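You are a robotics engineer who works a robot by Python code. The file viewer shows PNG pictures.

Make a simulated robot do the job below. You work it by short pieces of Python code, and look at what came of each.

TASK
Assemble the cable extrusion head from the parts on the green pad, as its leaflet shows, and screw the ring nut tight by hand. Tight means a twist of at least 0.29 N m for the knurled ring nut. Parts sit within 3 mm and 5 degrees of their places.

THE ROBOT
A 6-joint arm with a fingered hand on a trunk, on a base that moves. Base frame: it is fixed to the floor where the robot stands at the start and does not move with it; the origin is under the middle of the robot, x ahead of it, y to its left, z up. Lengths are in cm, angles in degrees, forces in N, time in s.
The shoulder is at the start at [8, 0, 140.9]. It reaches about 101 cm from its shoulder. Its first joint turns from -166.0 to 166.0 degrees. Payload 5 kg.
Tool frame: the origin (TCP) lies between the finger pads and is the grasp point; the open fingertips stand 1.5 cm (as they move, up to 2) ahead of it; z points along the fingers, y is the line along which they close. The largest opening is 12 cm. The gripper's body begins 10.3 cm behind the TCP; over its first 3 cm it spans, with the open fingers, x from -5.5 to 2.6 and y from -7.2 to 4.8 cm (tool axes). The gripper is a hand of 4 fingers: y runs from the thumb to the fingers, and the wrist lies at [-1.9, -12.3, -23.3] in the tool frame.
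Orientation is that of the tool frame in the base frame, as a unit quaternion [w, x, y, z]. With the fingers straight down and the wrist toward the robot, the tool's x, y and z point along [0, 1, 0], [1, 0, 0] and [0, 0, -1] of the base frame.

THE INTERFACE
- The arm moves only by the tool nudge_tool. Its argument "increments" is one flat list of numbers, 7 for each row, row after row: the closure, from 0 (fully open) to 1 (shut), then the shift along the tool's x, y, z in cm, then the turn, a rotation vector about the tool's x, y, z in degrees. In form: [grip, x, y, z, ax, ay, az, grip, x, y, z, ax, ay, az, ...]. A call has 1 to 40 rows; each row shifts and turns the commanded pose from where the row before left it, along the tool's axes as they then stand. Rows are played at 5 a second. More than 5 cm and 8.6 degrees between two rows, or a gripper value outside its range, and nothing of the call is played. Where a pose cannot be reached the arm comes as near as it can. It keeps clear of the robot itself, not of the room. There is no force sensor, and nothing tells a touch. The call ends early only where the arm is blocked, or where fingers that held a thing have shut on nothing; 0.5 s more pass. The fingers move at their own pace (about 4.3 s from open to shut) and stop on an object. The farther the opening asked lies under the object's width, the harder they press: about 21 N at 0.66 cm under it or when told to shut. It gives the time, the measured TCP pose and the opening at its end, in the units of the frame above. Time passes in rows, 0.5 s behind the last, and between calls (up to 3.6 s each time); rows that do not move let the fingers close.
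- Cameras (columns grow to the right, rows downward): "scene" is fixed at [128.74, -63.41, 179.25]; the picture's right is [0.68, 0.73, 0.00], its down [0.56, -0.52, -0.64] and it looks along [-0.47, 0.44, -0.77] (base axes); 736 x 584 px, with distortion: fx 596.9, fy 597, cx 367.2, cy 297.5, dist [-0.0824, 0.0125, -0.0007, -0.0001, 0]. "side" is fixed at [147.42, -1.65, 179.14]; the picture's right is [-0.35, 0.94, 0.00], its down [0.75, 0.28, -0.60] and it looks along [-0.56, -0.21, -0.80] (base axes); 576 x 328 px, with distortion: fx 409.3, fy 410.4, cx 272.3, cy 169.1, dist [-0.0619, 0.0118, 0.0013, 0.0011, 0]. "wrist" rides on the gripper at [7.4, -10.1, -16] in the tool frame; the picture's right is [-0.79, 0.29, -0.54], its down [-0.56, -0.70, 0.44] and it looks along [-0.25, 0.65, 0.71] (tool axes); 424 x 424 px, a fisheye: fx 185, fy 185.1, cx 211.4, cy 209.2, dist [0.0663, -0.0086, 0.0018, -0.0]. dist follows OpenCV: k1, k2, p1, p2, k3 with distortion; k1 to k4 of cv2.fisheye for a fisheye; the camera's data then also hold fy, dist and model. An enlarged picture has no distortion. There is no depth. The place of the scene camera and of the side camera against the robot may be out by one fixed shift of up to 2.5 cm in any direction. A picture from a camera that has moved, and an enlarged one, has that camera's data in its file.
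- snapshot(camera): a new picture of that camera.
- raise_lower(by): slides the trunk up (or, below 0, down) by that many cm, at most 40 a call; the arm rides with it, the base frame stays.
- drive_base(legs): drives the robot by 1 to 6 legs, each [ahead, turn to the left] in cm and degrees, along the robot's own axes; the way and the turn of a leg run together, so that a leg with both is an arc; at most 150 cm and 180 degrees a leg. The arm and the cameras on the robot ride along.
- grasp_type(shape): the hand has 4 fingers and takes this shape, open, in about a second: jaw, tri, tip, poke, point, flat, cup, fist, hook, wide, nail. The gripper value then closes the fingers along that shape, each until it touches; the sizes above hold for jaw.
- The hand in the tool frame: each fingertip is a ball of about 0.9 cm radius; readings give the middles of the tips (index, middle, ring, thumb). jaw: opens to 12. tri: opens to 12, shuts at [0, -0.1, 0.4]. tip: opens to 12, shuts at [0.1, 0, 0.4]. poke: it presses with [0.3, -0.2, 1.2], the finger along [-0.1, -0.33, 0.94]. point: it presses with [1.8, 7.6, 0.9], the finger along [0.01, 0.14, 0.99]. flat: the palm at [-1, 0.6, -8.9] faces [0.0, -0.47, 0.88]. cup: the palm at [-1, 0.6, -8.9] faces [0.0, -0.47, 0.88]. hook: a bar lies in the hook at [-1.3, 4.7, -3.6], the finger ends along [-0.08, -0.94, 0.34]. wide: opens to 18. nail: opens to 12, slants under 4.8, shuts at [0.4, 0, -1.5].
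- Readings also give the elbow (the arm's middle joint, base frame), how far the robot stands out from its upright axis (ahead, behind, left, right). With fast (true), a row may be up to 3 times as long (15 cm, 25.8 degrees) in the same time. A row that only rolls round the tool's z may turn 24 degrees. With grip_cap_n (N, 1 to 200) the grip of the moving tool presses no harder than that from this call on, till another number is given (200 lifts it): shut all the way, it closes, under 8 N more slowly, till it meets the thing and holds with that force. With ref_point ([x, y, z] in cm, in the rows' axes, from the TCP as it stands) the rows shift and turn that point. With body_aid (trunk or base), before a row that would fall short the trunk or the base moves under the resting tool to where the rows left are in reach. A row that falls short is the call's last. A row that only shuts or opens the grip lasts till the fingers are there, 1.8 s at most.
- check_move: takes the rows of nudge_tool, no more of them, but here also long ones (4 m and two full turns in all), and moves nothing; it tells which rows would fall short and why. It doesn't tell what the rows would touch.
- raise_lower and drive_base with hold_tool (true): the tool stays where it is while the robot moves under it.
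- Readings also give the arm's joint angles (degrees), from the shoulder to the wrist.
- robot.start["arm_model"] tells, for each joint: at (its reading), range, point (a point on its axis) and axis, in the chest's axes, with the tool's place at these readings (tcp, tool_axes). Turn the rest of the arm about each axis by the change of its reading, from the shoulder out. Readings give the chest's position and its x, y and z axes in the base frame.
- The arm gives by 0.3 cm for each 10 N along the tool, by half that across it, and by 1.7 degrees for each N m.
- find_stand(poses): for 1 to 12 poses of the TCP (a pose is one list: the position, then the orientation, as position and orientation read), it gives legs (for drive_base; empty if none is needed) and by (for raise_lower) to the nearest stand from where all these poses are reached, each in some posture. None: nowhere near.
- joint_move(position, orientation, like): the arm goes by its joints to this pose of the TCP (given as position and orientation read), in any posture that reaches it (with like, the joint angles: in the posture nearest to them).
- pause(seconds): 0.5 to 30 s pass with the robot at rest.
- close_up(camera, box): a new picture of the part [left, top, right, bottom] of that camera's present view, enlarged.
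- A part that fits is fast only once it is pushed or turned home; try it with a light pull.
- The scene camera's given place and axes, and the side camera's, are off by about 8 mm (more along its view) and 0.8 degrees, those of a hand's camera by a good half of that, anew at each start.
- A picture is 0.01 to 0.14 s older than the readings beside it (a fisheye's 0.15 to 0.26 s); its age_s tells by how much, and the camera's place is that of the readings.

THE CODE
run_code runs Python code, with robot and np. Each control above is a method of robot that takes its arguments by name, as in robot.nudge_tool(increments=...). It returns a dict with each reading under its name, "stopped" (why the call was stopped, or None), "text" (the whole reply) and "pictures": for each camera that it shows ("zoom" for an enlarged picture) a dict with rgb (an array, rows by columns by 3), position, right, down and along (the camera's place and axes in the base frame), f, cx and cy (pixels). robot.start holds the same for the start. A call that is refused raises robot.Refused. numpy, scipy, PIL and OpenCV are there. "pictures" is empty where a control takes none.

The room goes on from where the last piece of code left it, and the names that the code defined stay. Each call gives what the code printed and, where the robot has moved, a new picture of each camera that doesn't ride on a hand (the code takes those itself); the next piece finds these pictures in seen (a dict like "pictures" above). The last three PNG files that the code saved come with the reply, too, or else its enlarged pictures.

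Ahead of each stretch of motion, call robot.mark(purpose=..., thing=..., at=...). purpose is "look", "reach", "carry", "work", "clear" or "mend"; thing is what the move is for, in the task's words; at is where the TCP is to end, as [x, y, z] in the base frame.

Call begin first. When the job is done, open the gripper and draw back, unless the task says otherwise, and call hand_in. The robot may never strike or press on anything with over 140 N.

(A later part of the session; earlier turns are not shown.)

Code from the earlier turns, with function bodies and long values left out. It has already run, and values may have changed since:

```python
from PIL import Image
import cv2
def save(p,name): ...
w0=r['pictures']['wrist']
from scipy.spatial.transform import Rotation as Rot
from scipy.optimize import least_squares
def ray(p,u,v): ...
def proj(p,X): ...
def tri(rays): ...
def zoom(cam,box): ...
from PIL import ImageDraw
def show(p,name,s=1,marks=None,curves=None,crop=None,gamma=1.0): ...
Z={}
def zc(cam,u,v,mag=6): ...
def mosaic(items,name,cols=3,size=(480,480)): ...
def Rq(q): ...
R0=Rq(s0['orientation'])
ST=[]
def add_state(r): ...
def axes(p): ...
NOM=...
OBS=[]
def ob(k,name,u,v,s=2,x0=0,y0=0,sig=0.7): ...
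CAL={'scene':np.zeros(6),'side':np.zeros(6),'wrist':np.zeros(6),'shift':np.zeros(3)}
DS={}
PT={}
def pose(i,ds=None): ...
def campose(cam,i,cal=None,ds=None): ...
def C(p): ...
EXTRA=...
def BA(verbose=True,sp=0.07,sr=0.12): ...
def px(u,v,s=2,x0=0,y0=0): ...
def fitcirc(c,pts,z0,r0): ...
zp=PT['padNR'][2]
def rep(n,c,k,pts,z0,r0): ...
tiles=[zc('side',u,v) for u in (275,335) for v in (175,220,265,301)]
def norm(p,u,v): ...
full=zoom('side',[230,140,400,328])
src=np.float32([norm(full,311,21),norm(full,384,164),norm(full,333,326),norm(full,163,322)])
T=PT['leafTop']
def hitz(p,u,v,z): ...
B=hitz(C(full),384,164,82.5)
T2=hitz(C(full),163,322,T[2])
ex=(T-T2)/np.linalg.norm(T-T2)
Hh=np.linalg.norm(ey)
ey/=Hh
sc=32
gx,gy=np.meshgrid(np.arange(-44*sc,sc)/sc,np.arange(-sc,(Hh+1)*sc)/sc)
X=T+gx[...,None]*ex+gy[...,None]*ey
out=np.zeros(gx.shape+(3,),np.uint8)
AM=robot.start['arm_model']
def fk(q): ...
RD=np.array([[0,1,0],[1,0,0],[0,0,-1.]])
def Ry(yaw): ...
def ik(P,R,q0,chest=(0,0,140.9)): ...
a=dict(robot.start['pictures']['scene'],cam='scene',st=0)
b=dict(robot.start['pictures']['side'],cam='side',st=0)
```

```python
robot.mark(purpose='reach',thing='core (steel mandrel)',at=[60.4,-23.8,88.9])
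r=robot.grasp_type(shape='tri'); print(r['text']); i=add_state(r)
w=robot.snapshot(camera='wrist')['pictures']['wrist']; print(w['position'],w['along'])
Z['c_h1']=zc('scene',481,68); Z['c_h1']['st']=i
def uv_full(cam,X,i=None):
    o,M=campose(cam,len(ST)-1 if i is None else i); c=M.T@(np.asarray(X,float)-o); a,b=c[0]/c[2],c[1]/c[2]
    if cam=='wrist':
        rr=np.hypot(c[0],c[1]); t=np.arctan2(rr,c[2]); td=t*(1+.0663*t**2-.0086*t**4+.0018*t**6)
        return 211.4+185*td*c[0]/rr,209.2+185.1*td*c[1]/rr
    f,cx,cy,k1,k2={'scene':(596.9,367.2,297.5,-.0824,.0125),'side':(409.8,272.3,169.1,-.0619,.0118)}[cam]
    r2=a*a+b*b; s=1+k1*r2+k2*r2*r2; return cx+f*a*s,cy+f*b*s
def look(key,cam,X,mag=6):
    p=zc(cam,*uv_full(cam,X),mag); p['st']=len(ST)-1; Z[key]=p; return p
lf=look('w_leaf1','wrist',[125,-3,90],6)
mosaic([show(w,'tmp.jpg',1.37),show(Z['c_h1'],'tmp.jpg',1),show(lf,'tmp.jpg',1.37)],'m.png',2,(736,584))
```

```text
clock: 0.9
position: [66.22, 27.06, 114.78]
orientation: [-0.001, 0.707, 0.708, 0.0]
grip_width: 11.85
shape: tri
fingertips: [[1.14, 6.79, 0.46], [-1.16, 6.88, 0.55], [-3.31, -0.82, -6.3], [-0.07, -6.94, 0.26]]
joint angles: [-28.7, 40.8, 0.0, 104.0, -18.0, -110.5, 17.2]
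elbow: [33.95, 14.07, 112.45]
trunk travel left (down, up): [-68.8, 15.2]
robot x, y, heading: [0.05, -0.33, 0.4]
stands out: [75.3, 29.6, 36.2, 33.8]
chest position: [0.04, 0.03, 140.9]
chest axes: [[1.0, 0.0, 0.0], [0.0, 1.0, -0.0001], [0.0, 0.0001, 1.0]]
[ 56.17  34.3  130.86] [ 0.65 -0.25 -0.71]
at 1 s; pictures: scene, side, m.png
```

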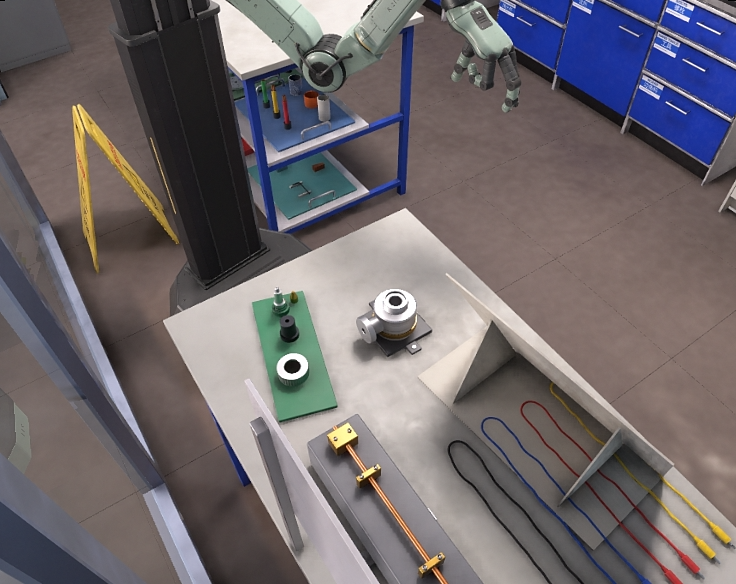

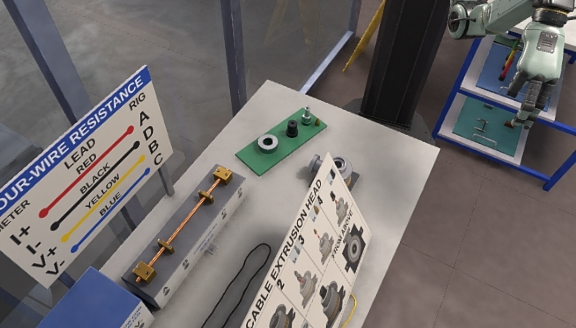

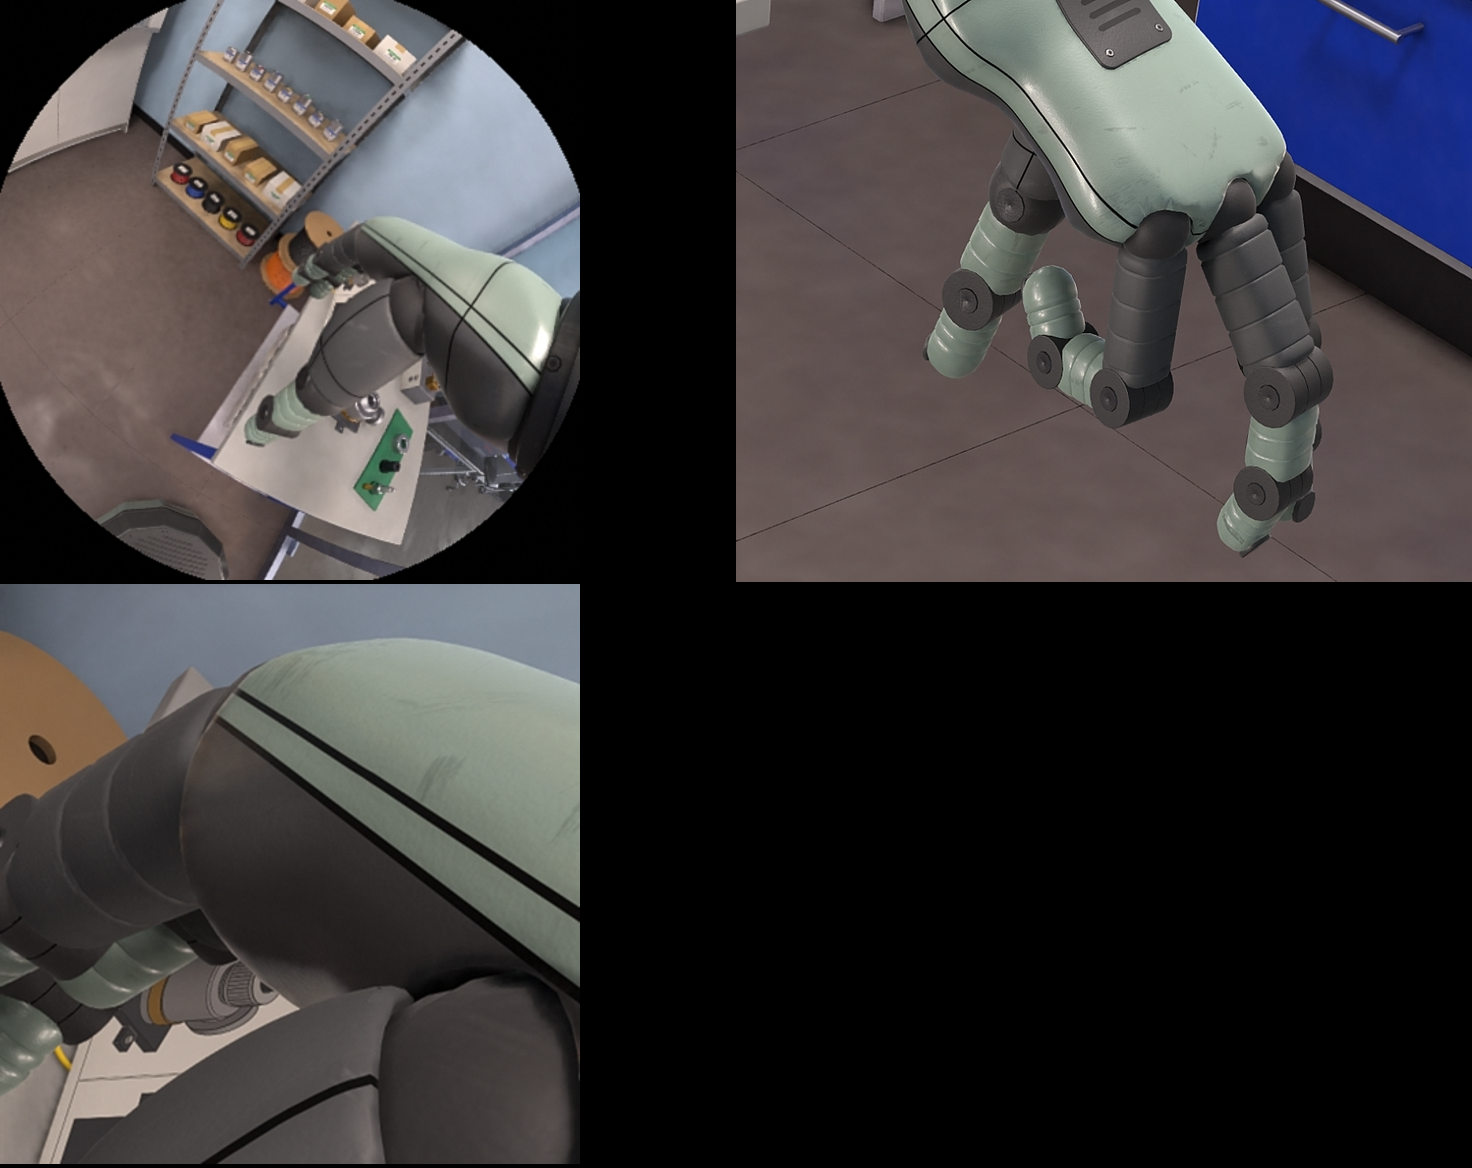

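```python
CMD={'P':np.array([66.22,27.06,114.78]),'R':RD.copy(),'g':0.0}
def G(width): return float(np.clip(1-width/12.,0,1))
def rows_from(poses):
    P,R=CMD['P'].copy(),CMD['R'].copy(); inc=[]
    for p,r_,g in poses:
        inc+=[float(g)]+[float(x) for x in R.T@(p-P)]+[float(x) for x in np.degrees(Rot.from_matrix(R.T@r_).as_rotvec())]; P,R=p,r_
    return inc
def yaw_of(R): return np.degrees(np.arctan2(R[1,1]-R[0,0],R[0,1]+R[1,0]))
def report(r):
    P=np.array(r['position']);R=Rq(r['orientation'])
    print('t',r['clock'],'stop',r['stopped'],'P',P,'dP',P-CMD['P'],'dR',np.degrees(Rot.from_matrix(R@CMD['R'].T).as_rotvec()),'yaw',round(yaw_of(R),2),'w',r['grip_width'])
    print('   tips',r['fingertips'],'q',r['joint angles'],'chest',r['chest position'])
def play(poses,**kw):
    r=robot.nudge_tool(increments=rows_from(poses),**kw)
    CMD['P'],CMD['R'],CMD['g']=np.array(poses[-1][0],float),poses[-1][1].copy(),poses[-1][2]
    i=add_state(r); ST[i]['cmd']=(CMD['P'].copy(),CMD['R'].copy()); print('state',i,end=' '); report(r); return r
def path(P1,R1=None,g1=None,via=(),n=None,vmax=3.0,wmax=6.0,start=None):
    P0_,R0_,g0=start if start is not None else (CMD['P'],CMD['R'],CMD['g'])
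    R1=R0_ if R1 is None else R1; g1=g0 if g1 is None else g1
    cp=np.array([P0_]+list(via)+[P1],float); t=np.linspace(0,1,201)
    from math import comb
    m=len(cp)-1; B=sum(comb(m,k)*((1-t)**(m-k)*t**k)[:,None]*cp[k] for k in range(m+1))
    s=np.r_[0,np.cumsum(np.linalg.norm(np.diff(B,axis=0),axis=1))]; Ln=s[-1]; s=s/Ln if Ln>1e-6 else t
    rv=Rot.from_matrix(R1@R0_.T).as_rotvec()
    if n is None: n=max(2,int(np.ceil(1.5*max(Ln/vmax,np.degrees(np.linalg.norm(rv))/wmax))))
    out=[]
    for k in range(1,n+1):
        u=k/n; e=u*u*(3-2*u)
        out.append((np.array([np.interp(e,s,B[:,j]) for j in range(3)]),Rot.from_rotvec(rv*e).as_matrix()@R0_,g0+(g1-g0)*u))
    return out
def hold(g,n=1,start=None):
    P,R=(start[:2] if start is not None else (CMD['P'],CMD['R'])); return [(P.copy(),R.copy(),g)]*n
p1=path([64.5,12,109.5],Ry(-20),G(9))
p2=path([60.4,-23.75,94.5],Ry(-60),G(4.5),via=[[60.8,-20,99]],start=p1[-1])
print(robot.check_move(increments=rows_from(p1+p2))['text'])
r=play(p1)
w=robot.snapshot(camera='wrist')['pictures']['wrist']
lf=look('w_leaf2','wrist',[125,-3,90],8)
look('w_b2','wrist',PT['bore'],9); look('w_c2','wrist',[62,-24,87],9)
mosaic([show(w,'tmp.jpg',1.5),show(lf,'tmp.jpg',1.5),show(Z['w_b2'],'tmp.jpg',1.5),show(Z['w_c2'],'tmp.jpg',1.5)],'m.png',2,(636,636))
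```

```text
every row is in reach
fingertips at the last pose, as now bent (base frame): [[64.6, -29.1, 94.2], [62.8, -30.3, 94.1], [57.0, -24.6, 100.9], [56.8, -17.7, 94.4]]
state 2 t 3.2 stop None P [ 64.39  12.01 109.54] dP [-0.11  0.01  0.04] dR [-0.04  0.25  0.05] yaw -19.95 w 8.67
   tips [[1.08, 5.22, 0.59], [-1.29, 4.96, 0.48], [-3.32, -0.77, -6.67], [0.02, -4.79, 0.42]] q [-18.0, 29.8, 0.0, 114.6, -23.5, -112.1, 22.5] chest [0.06, 0.03, 140.9]
at 3 s; pictures: scene, side, m.png
```

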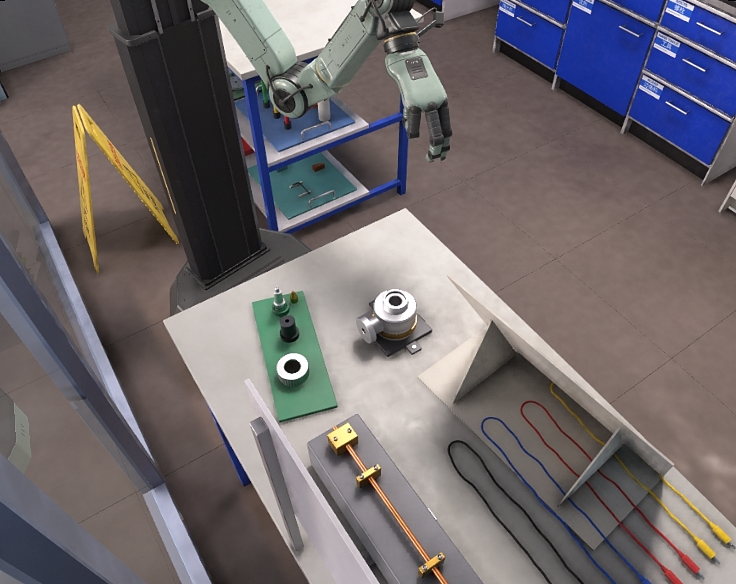

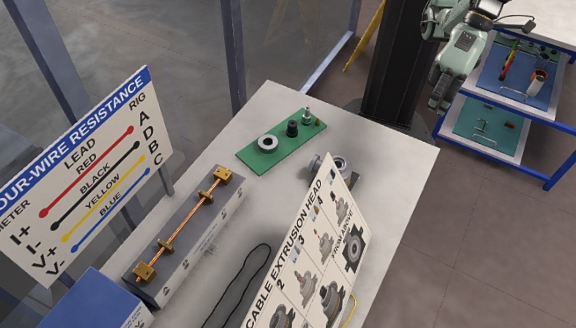

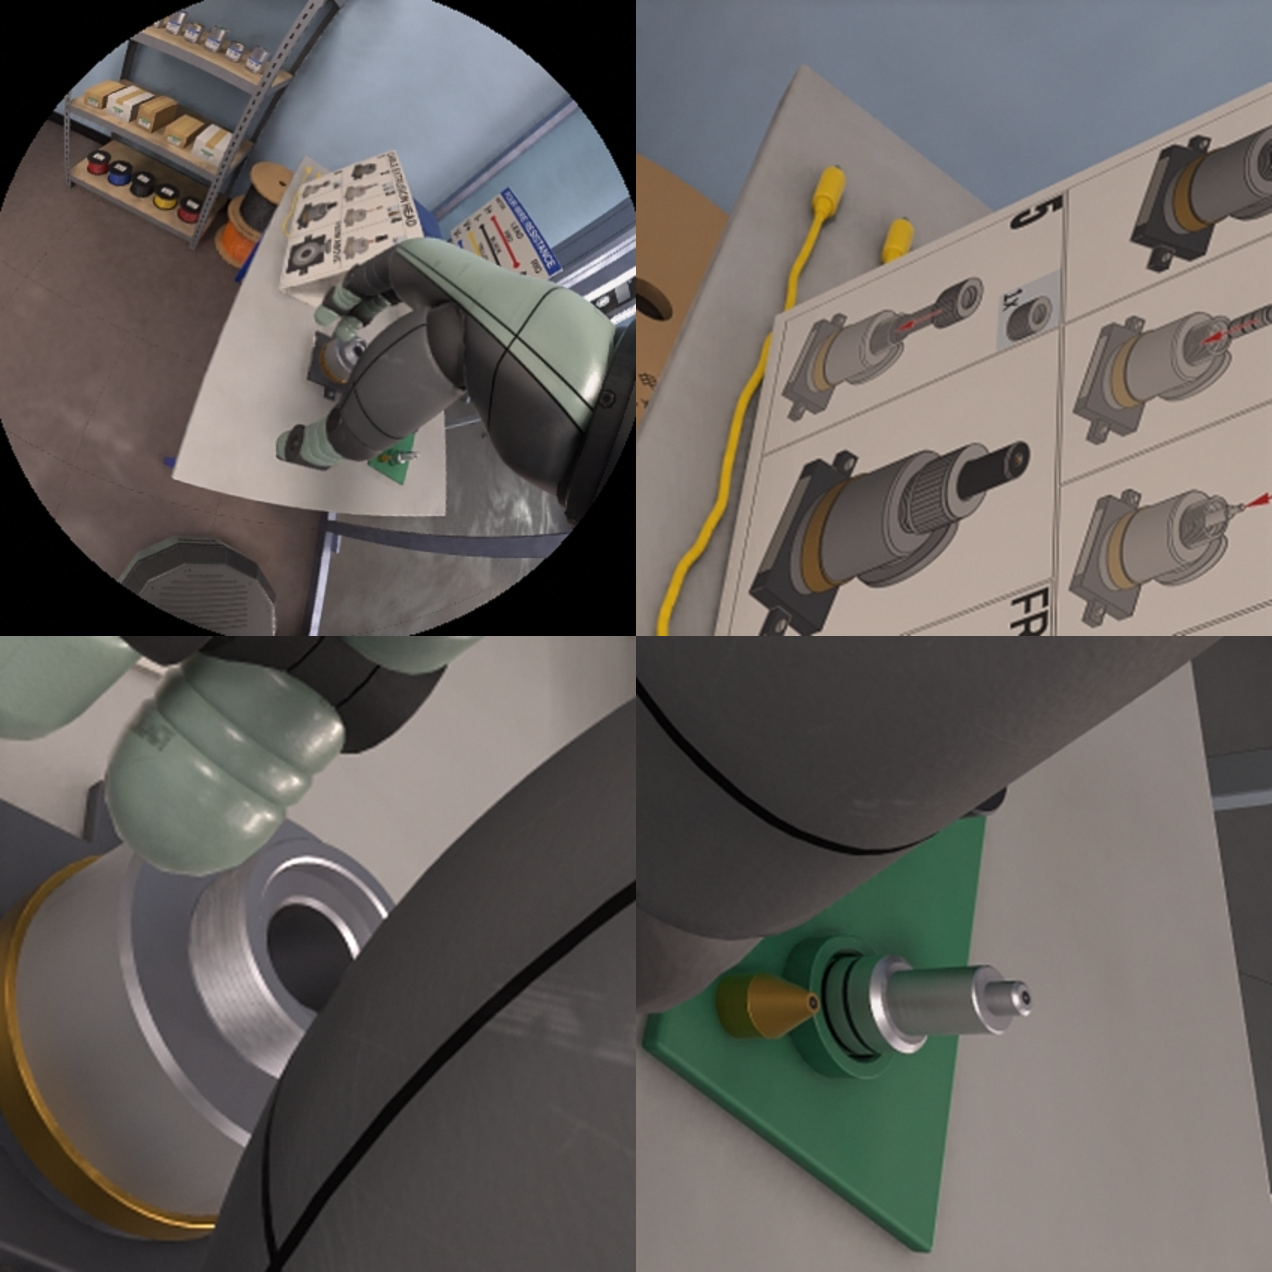

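```python
def W(n,i=None):
    i=len(ST)-1 if i is None else i; P,R=pose(i)
    if n[0]=='T' and len(n)==2: return P+R@ST[i]['tips'][int(n[1])]
    return P+R@PT[n] if n[0]=='H' else PT[n]
def plate():
    i=len(ST)-1; X=(W('H1')+W('H4'))/2
    look(f'c_p{i}','scene',X); look(f's_p{i}','side',X)
    return [(f'{c}_p{i}',f'H{j}') for c in 'cs' for j in (1,2,3,4)]
PATCH=[]
def patches(lst,name='patch.png',half=20,s=6,cols=6):
    PATCH.clear(); its=[]
    for j,(k,n) in enumerate(lst):
        u,v=proj(C(k),W(n,Z[k]['st'])); x0=int(round(u))-half;y0=int(round(v))-half
        I=Image.fromarray((255*(Z[k]['rgb']/255.)**.75).astype(np.uint8)).crop((x0,y0,x0+2*half,y0+2*half)).resize((2*half*s,2*half*s),Image.BICUBIC)
        ImageDraw.Draw(I).text((3,3),f'{j} {k} {n}',fill=(255,255,0)); its.append(I); PATCH.append((k,n,x0,y0,s,(j%cols)*2*half*s,(j//cols)*2*half*s))
    mosaic(its,name,cols,(2*half*s,2*half*s))
def click(d,sig=0.6):
    for j,(u,v) in d.items():
        k,n,x0,y0,s,ox,oy=PATCH[j]; ob(k,n,u-ox,v-oy,s,x0,y0,sig)
lst=plate()
ob('w_c2','coretop',1026-636,998-636,1.5); ob('w_c2','tiptop',813-636,1002-636,1.5); ob('w_b2','T1',197,780-636,1.5,sig=4)
BA(False); print(PT['coretop'])
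c=PT['coretop']
r=play(path([c[0],c[1],93.5],Ry(-60),G(4.5),via=[[60.8,-20,99]]))
lst+=plate()
w=robot.snapshot(camera='wrist')['pictures']['wrist']
for n in ['coretop','tiptop','dietop','nuttop','bore']:
    look('w3'+n,'wrist',PT[n],7); lst.append(('w3'+n,n))
patches(lst)
look('c3','scene',c+[0,0,2]);look('s3','side',c+[0,0,2])
mosaic([show(w,'tmp.jpg',1.37),show(Z['c3'],'tmp.jpg',1),show(Z['s3'],'tmp.jpg',1.27),show(Z['w3bore'],'tmp.jpg',1.37)],'m.png',2,(736,584))
```

```text
cost 21.9 n 70
  res ('w_f0', 'T1') [ 1.44 -6.15]
  res ('w_b2', 'T1') [-0.69 26.31]
[ 60.13 -23.73  89.94]
state 3 t 7.7 stop None P [ 59.95 -23.9   93.59] dP [-0.18 -0.17  0.09] dR [ 0.08  0.14 -0.09] yaw -60.09 w 4.49
   tips [[1.08, 3.15, 0.52], [-1.16, 3.19, 0.51], [-3.29, -0.8, -6.47], [-0.01, -3.19, 0.35]] q [17.7, 16.3, 0.0, 104.3, -23.9, -91.4, 35.5] chest [0.04, 0.01, 140.9]
at 8 s; pictures: scene, side, patch.png, m.png
```

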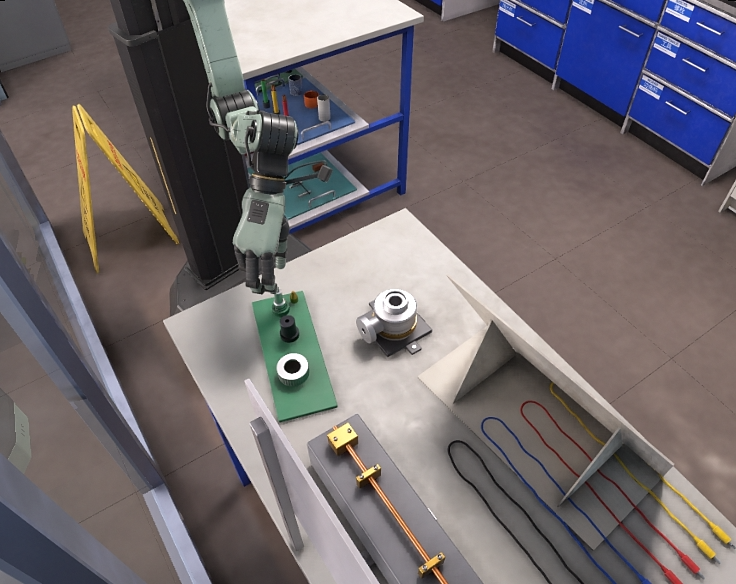

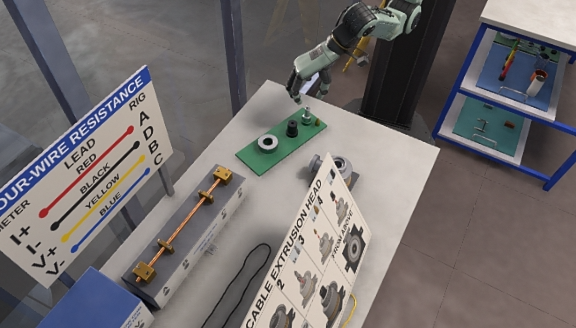

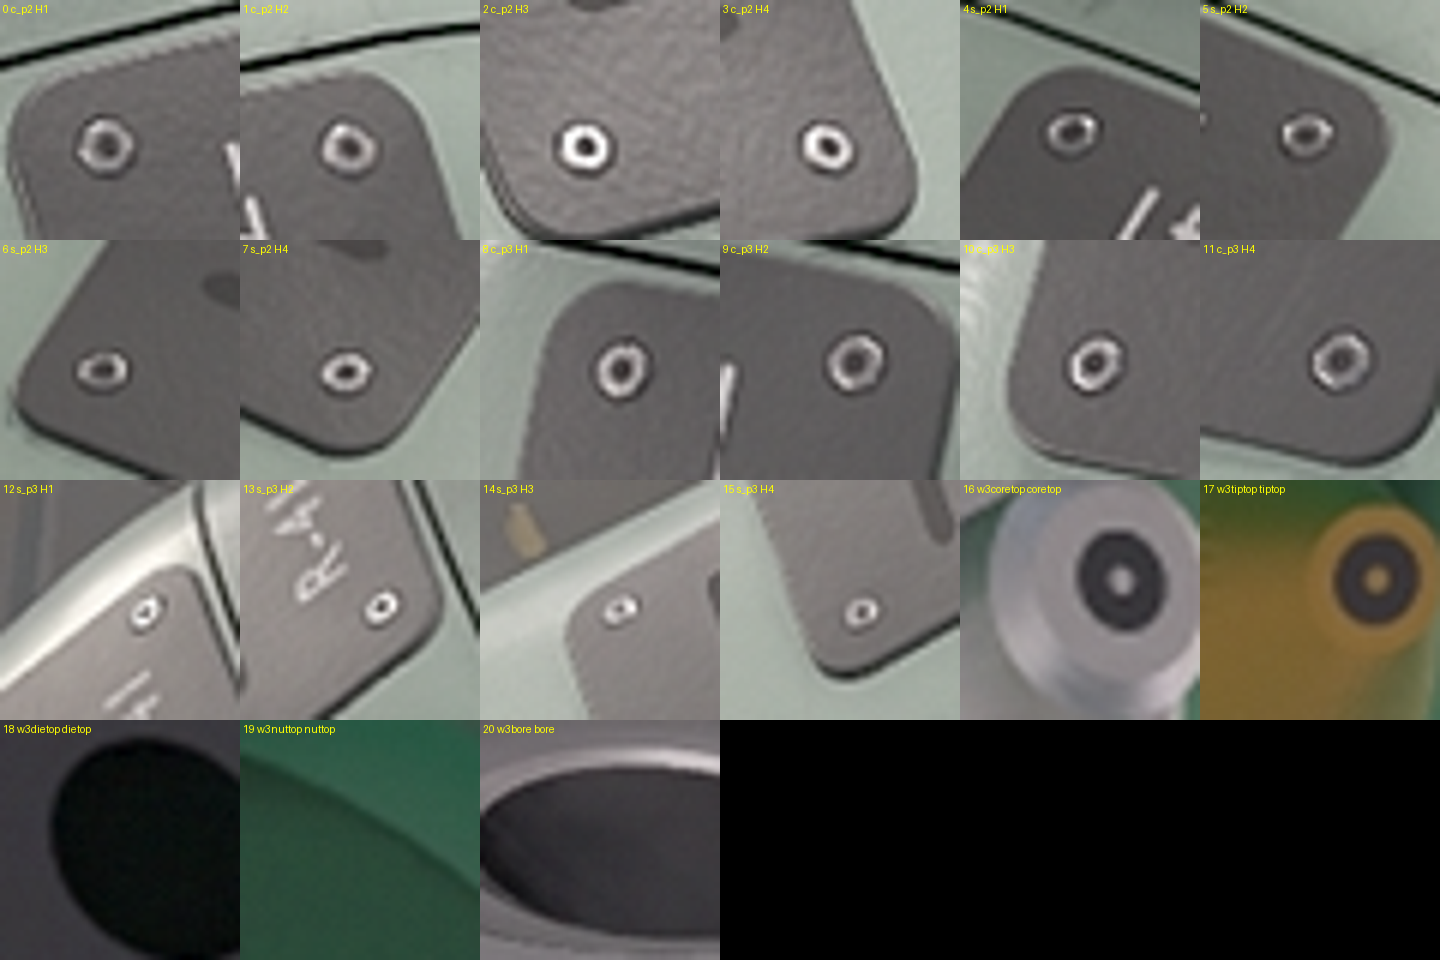

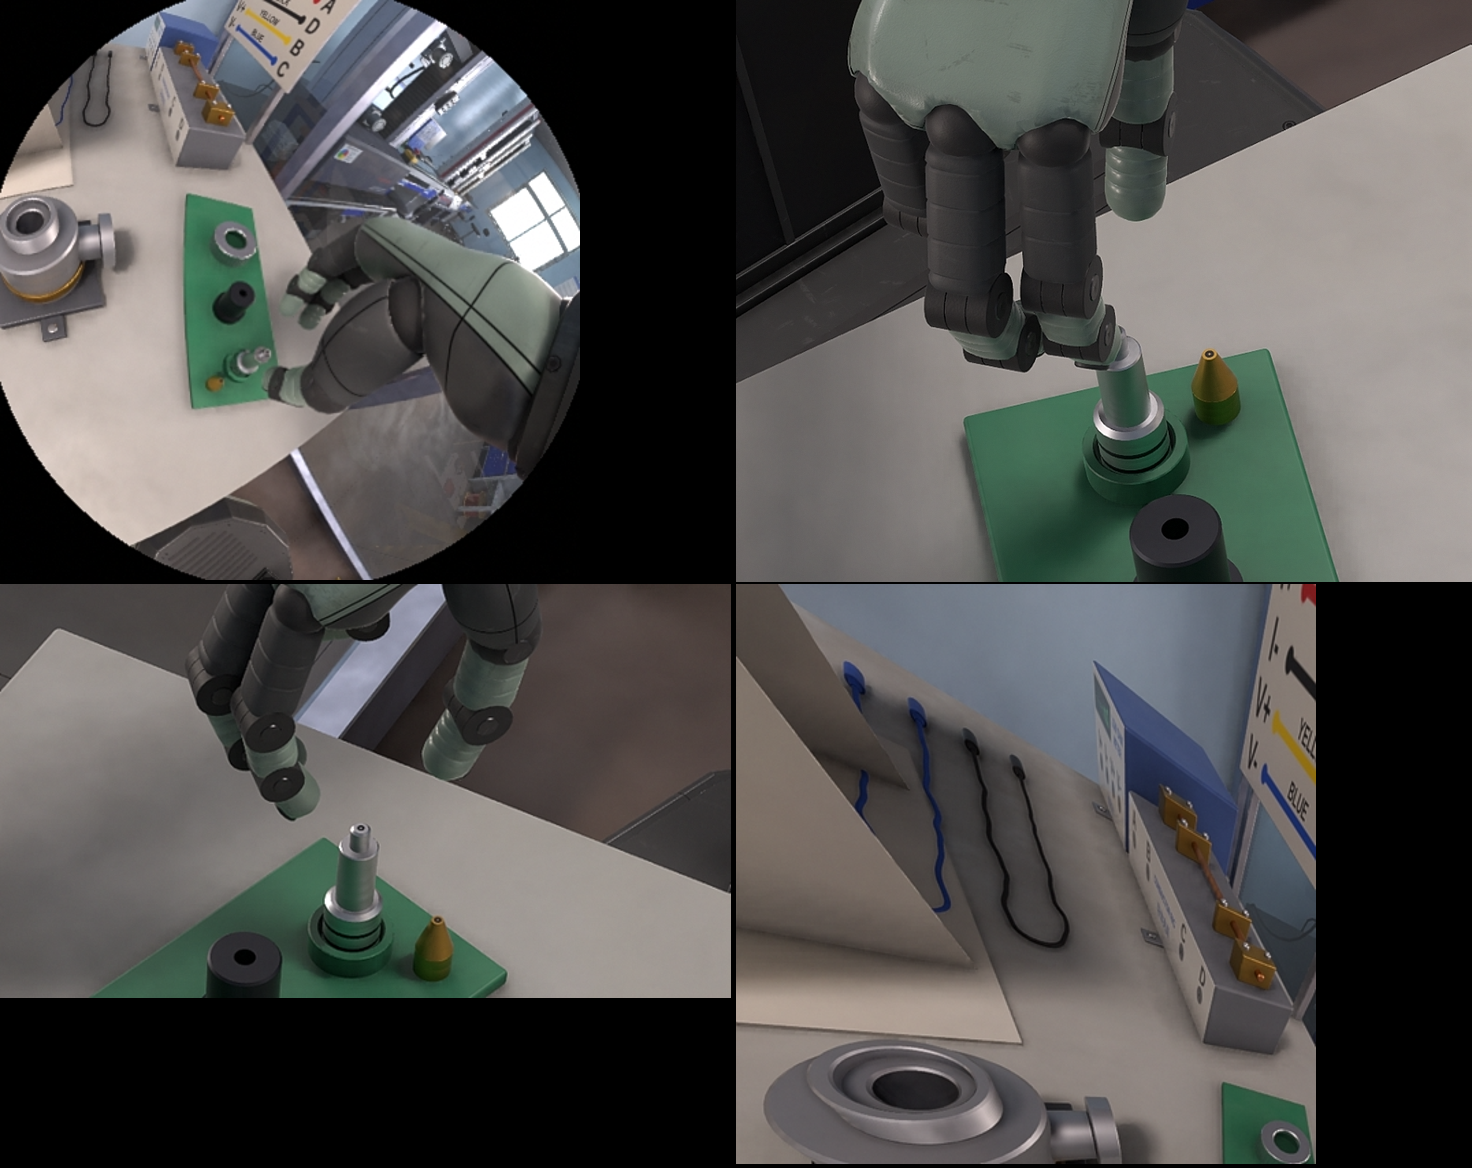

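```python
OBS[:]=[o for o in OBS if o[:2]!=('w_b2','T1')]
click({0:(106,146),1:(349,148),2:(585,147),3:(829,147),4:(1073,132),5:(1307,135),6:(103,370),7:(346,372),8:(622,370),9:(856,363),10:(1095,363),11:(1341,361),12:(146,612),13:(381,607),14:(620,609),15:(861,612),16:(1122,581),17:(1377,580)})
ob('w3bore','bore',916-736,1089-584,1.37,sig=1.2)
look('w3scr','wrist',PT['scrR'],12); look('w3f','wrist',(W('T0')+W('T1'))/2,7); look('w3t','wrist',W('T3'),7)
mosaic([show(Z[k],'tmp.jpg',1,gamma=.7) for k in ['w3dietop','w3nuttop','w3scr','w3f','w3t']]+[show(Z['s3'],'tmp.jpg',2,crop=(190,60,402,272),gamma=.7)],'m.png',3,(424,424))
BA()
```

```text
cost 15.5 n 106
scene [-0.03  0.27 -0.41  0.05  0.    0.76] [0.27 0.23 0.25 0.12 0.13 0.09]
side [ 0.61 -0.6  -1.   -0.24 -0.11  0.03] [0.25 0.28 0.23 0.12 0.13 0.11]
wrist [ 0.15  0.46  0.31  0.03 -0.15 -0.18] [0.06 0.07 0.06 0.13 0.12 0.13]
shift [ 0.23 -0.13 -0.58] [0.56 0.56 0.55]
st 0 [-0.02  0.01  0.05 -0.04  0.04 -0.09]
st 2 [ 0.03 -0.07 -0.04 -0.01 -0.02  0.07]
st 3 [-0.02  0.06 -0.01 -0.03 -0.06  0.07]
H1 [ -2.82  -2.6  -15.63] [0.05 0.05 0.05]
H2 [ -0.4   -2.6  -15.64] [0.05 0.05 0.05]
H3 [ -2.82  -0.12 -13.84] [0.04 0.05 0.05]
H4 [ -0.4   -0.11 -13.85] [0.04 0.05 0.05]
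bore [78.81 -9.44 90.19] [0.07 0.08 0.08]
coretop [ 60.13 -23.81  89.96] [0.07 0.08 0.08]
dietop [ 66.42 -26.53  87.65] [0.08 0.09 0.08]
leafTop [ 90.76 -10.64 108.61] [0.11 0.11 0.14]
nuttop [ 73.94 -31.59  85.32] [0.08 0.1  0.09]
padFL [ 79.91 -39.81  82.86] [0.1  0.12 0.1 ]
padFR [ 84.72 -30.15  82.86] [0.1  0.11 0.1 ]
padNL [ 54.2  -26.87  82.87] [0.09 0.1  0.1 ]
padNR [ 59.08 -17.23  82.86] [0.09 0.09 0.09]
scrL [ 93.63 -37.82  92.99] [0.11 0.12 0.12]
scrR [ 94.1  -35.27  93.03] [0.1  0.12 0.11]
tabL [ 44.7  -42.98  82.07] [0.15 0.13 0.15]
tabR [55.47 17.86 82.06] [0.16 0.14 0.15]
tiptop [ 60.04 -20.22  85.87] [0.07 0.08 0.08]
at 8 s; pictures: m.png
```

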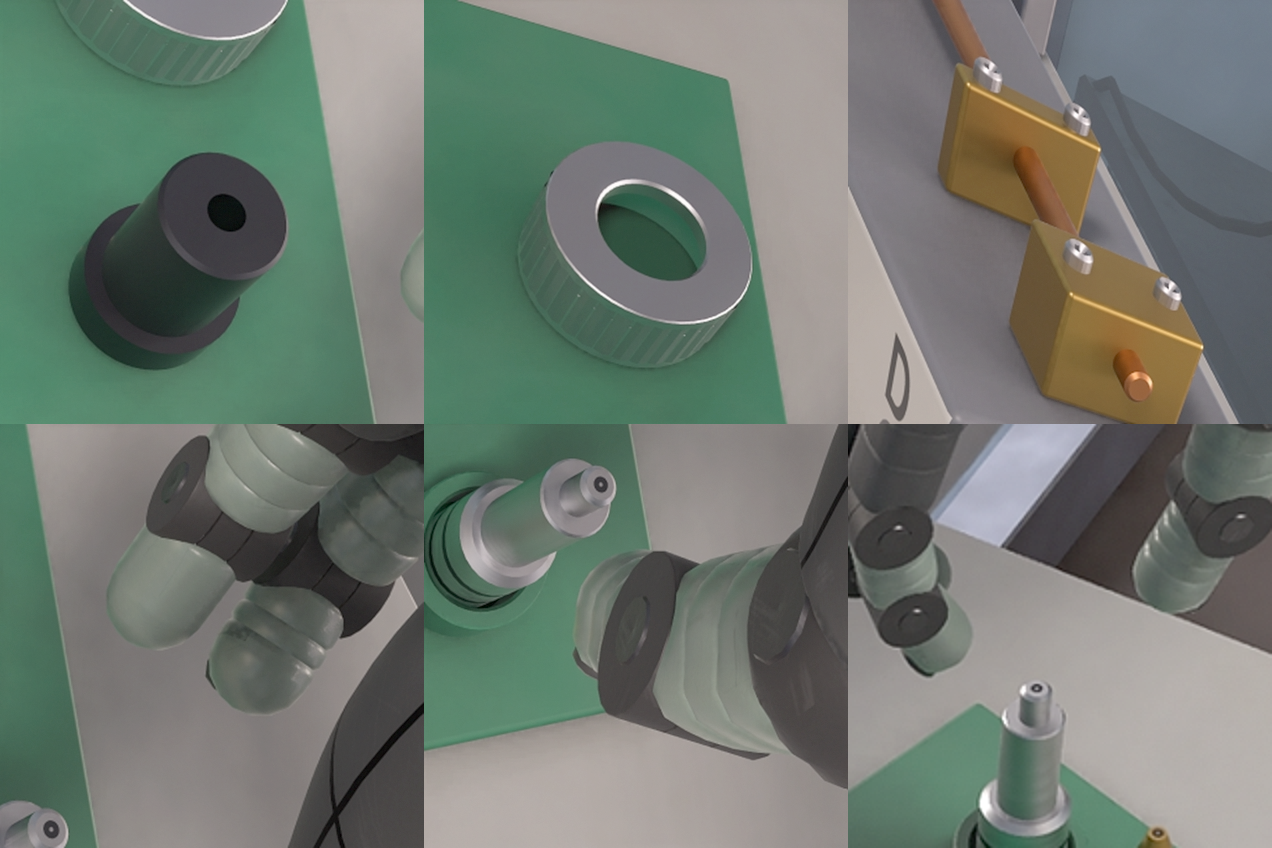

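```python
ob('w3dietop','dietop',226.7,212.5,1); ob('w3nuttop','nuttop',652-424,230,1,sig=1.2); ob('w3scr','scrR',1080-848,249,1,sig=1.5); ob('w3scr','scrL',1170-848,287,1,sig=1.5)
ob('w3f','T0',160,597-424,1,sig=3); ob('w3f','T1',260,663-424,1,sig=3); ob('w3f','coretop',51,829-424,1)
ob('s3','T0',936-848,637-424,2,190,60,1.5); ob('s3','T3',1170-848,576-424,2,190,60,1.5); ob('c3','T3',1136-736,193,1,sig=2)
BA()
def tipmarks(k):
    p=C(k); X=np.array([W(f'T{j}',p['st']) for j in (0,1,3)]); return [(a,b,0.9*p['f']/dd) for (a,b),dd in zip(proj(p,X),(X-p['position'])@p['along'])]
mosaic([show(Z[k],'tmp.jpg',s,marks=tipmarks(k),gamma=.7) for k,s in [('w3f',1.37),('w3t',1.37),('c3',1),('s3',1.27)]],'m.png',2,(736,584))
```

```text
cost 20.9 n 126
scene [-0.01  0.27 -0.47  0.06 -0.    0.76] [0.26 0.23 0.24 0.12 0.12 0.09]
side [ 0.6  -0.63 -1.06 -0.24 -0.09  0.01] [0.25 0.26 0.22 0.12 0.13 0.11]
wrist [ 0.12  0.42  0.32  0.1  -0.15 -0.15] [0.05 0.06 0.06 0.12 0.12 0.12]
shift [ 0.24 -0.14 -0.62] [0.56 0.56 0.55]
st 0 [-0.03  0.    0.06 -0.03  0.07 -0.09]
st 2 [ 0.03 -0.06 -0.04 -0.01 -0.01  0.06]
st 3 [-0.    0.06 -0.01 -0.08 -0.09  0.04]
H1 [ -2.84  -2.59 -15.61] [0.04 0.05 0.05]
H2 [ -0.42  -2.59 -15.62] [0.04 0.05 0.05]
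H3 [ -2.83  -0.11 -13.83] [0.04 0.05 0.04]
H4 [ -0.41  -0.1  -13.83] [0.04 0.05 0.04]
bore [78.8  -9.43 90.16] [0.07 0.07 0.07]
coretop [ 60.12 -23.81  89.93] [0.07 0.08 0.07]
dietop [ 66.4  -26.52  87.61] [0.07 0.08 0.08]
leafTop [ 90.76 -10.64 108.59] [0.11 0.11 0.14]
nuttop [ 73.91 -31.57  85.26] [0.08 0.09 0.08]
padFL [ 79.9  -39.8   82.82] [0.1  0.11 0.1 ]
padFR [ 84.71 -30.15  82.82] [0.09 0.1  0.1 ]
padNL [ 54.18 -26.87  82.83] [0.09 0.1  0.09]
padNR [ 59.07 -17.23  82.82] [0.08 0.09 0.09]
scrL [ 93.63 -37.82  92.97] [0.1  0.11 0.1 ]
scrR [ 94.09 -35.26  92.98] [0.1  0.11 0.1 ]
tabL [ 44.69 -42.97  82.03] [0.14 0.13 0.15]
tabR [55.43 17.87 82.03] [0.15 0.13 0.15]
tiptop [ 60.04 -20.22  85.84] [0.07 0.08 0.08]
  res ('w_th0', 'T3') [ 1.67 -6.08]
at 8 s; pictures: m.png
```

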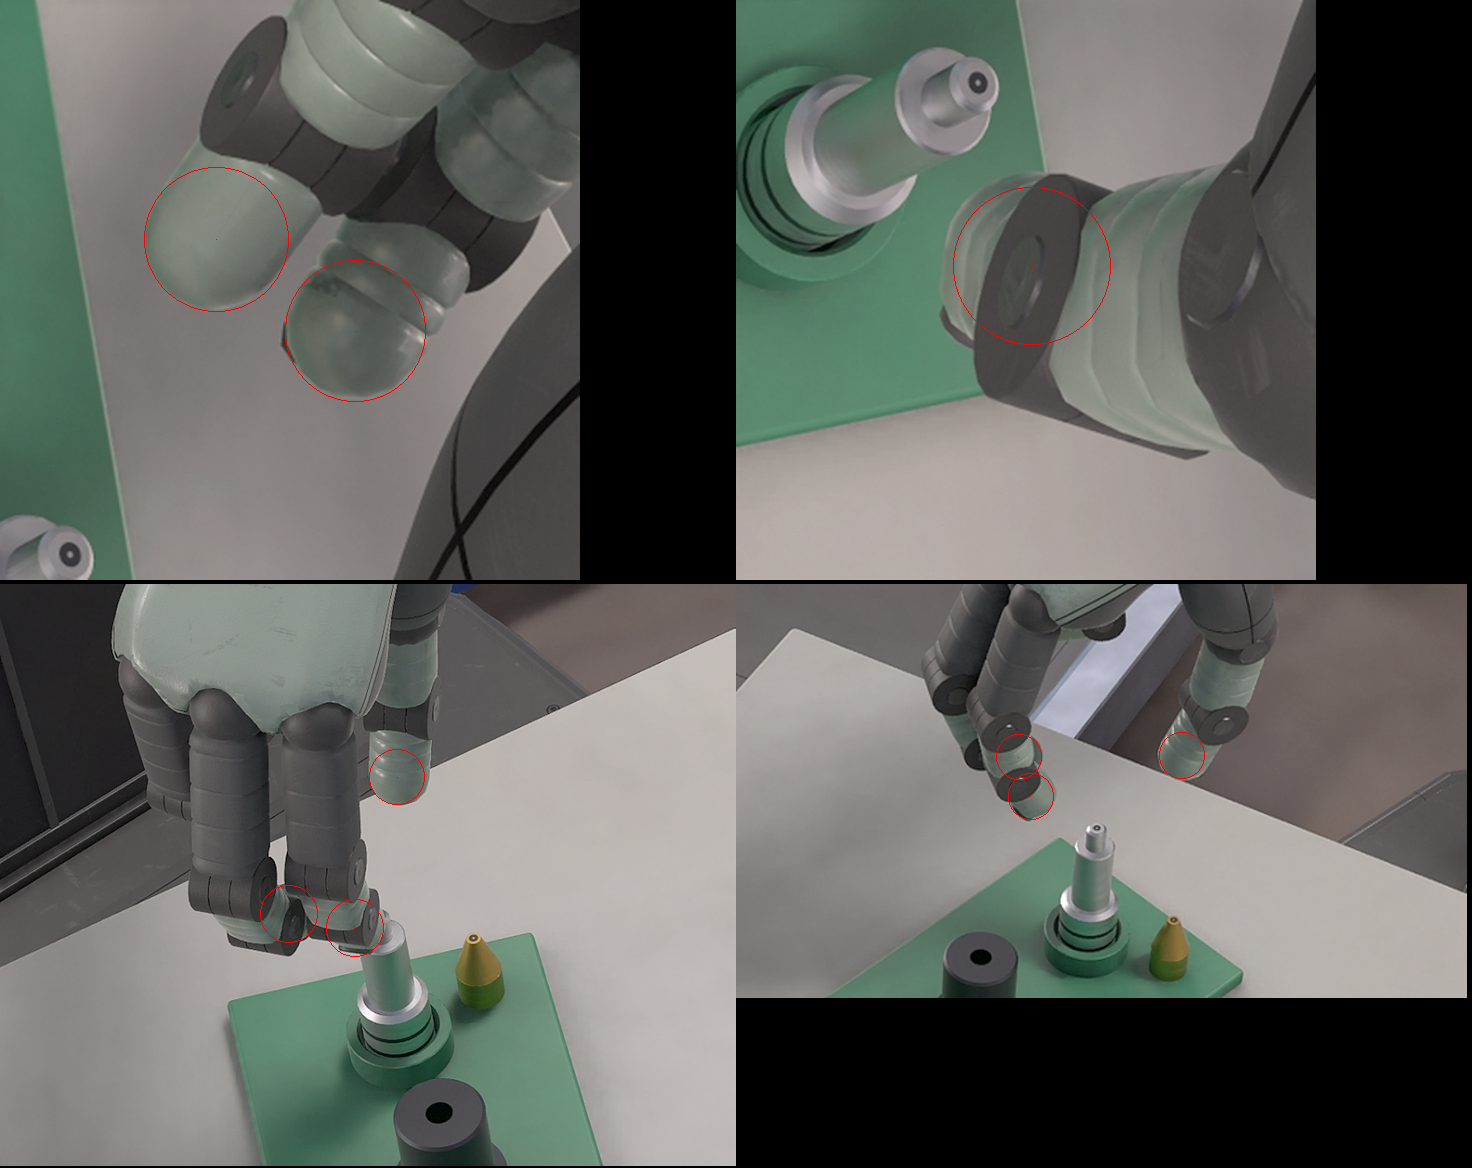

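```python
def rect(xa,xb,ya,yb,sc=70):
    gx,gy=np.meshgrid(np.arange(xa,xb,32/sc)/32-44,np.arange(ya,yb,32/sc)/32-1)
    X=T+gx[...,None]*ex+gy[...,None]*ey
    t=look('tmp','side',X[X.shape[0]//2,X.shape[1]//2],6); uv=proj(C(t),X).astype(np.float32)
    return Image.fromarray((255*(cv2.remap(t['rgb'],uv[...,0],uv[...,1],cv2.INTER_CUBIC)/255.)**.8).astype(np.uint8))
mosaic([rect(820,1000,220,460,96),rect(1140,1320,220,460,96),rect(560,770,570,810,96)],'m.png',3,(560,720))
```

```text
at 8 s; pictures: m.png
```

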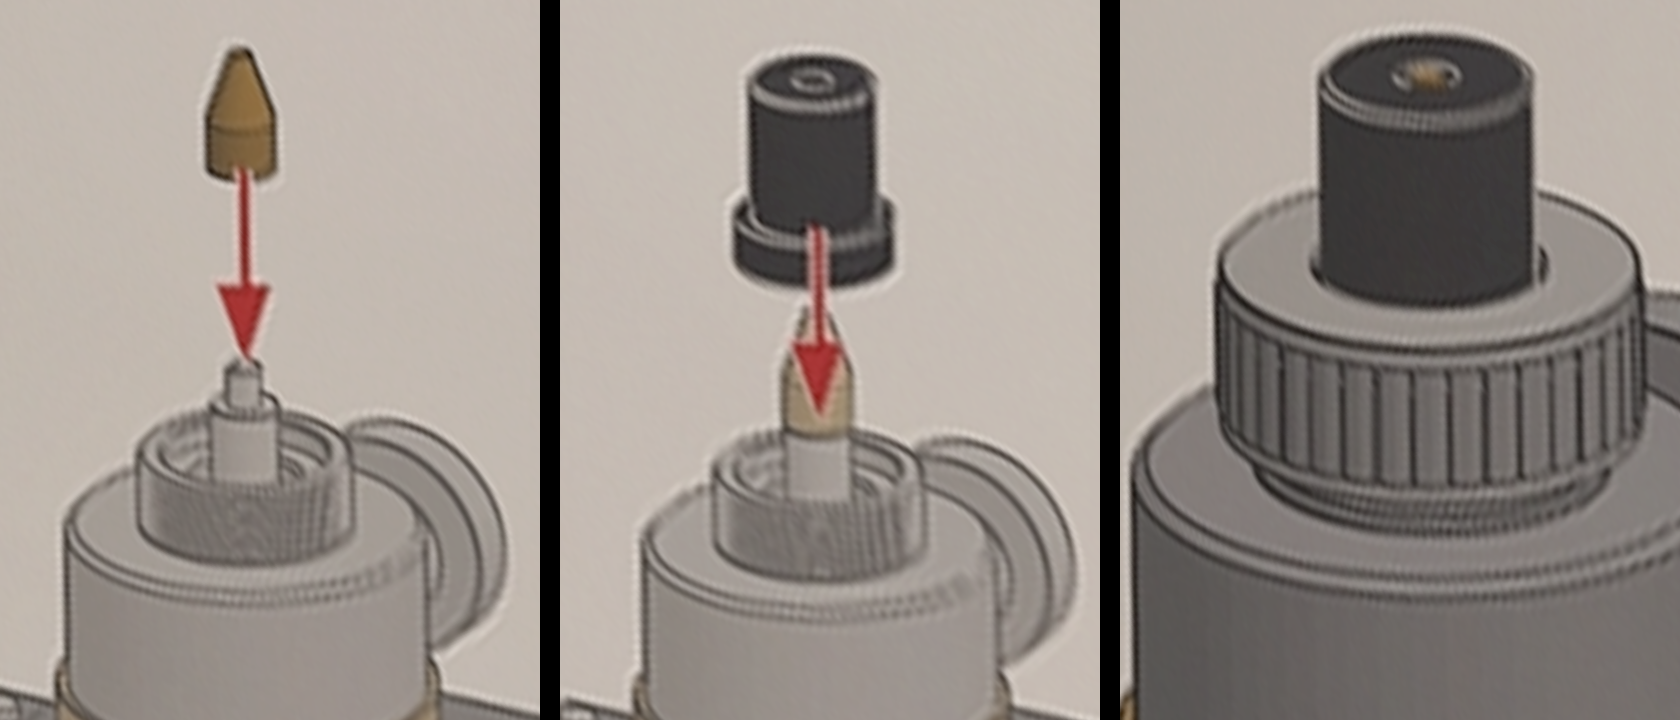

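```python
def off(): return pose(len(ST)-1)[0]-CMD['P']
c=PT['coretop']; Rg=Ry(-60)
tgt=np.array([c[0],c[1],88.9])-Rg@np.array([-0.03,0.26,0])
r=play(path(tgt-off(),Rg,G(3.0),via=[[*(tgt-off())[:2],92]],n=7))
print(tgt)
def views(X,name='m.png',mag=6,wm=5,marks=False):
    i=len(ST)-1
    look(f'c{i}','scene',X,mag);look(f's{i}','side',X,mag);look(f'w{i}','wrist',X,wm)
    its=[show(Z[f'c{i}'],'tmp.jpg',2,crop=(218,132,518,452),gamma=.7),show(Z[f's{i}'],'tmp.jpg',2,crop=(138,3,438,323),gamma=.7),show(Z[f'w{i}'],'tmp.jpg',1.5,gamma=.7)]
    M=Image.new('RGB',(1836,640))
    for j,I in enumerate(its): M.paste(I,(600*j,0))
    M.save(name)
lst=plate(); views(c-[0,0,1]); i=len(ST)-1; patches(lst+[(f'w{i}','coretop')])
```

```text
state 4 t 9.6 stop None P [ 60.01 -23.42  88.92] dP [-0.18  0.04  0.1 ] dR [ 0.08  0.14 -0.09] yaw -60.09 w 3.13
   tips [[1.03, 2.49, 0.34], [-1.08, 2.31, 0.38], [-3.37, -0.82, -6.71], [0.07, -2.32, 0.32]] q [17.4, 14.0, 0.0, 99.5, -24.2, -85.0, 38.7] chest [0.05, 0.02, 140.9]
[ 60.01 -23.57  88.9 ]
at 10 s; pictures: scene, side, m.png, patch.png
```

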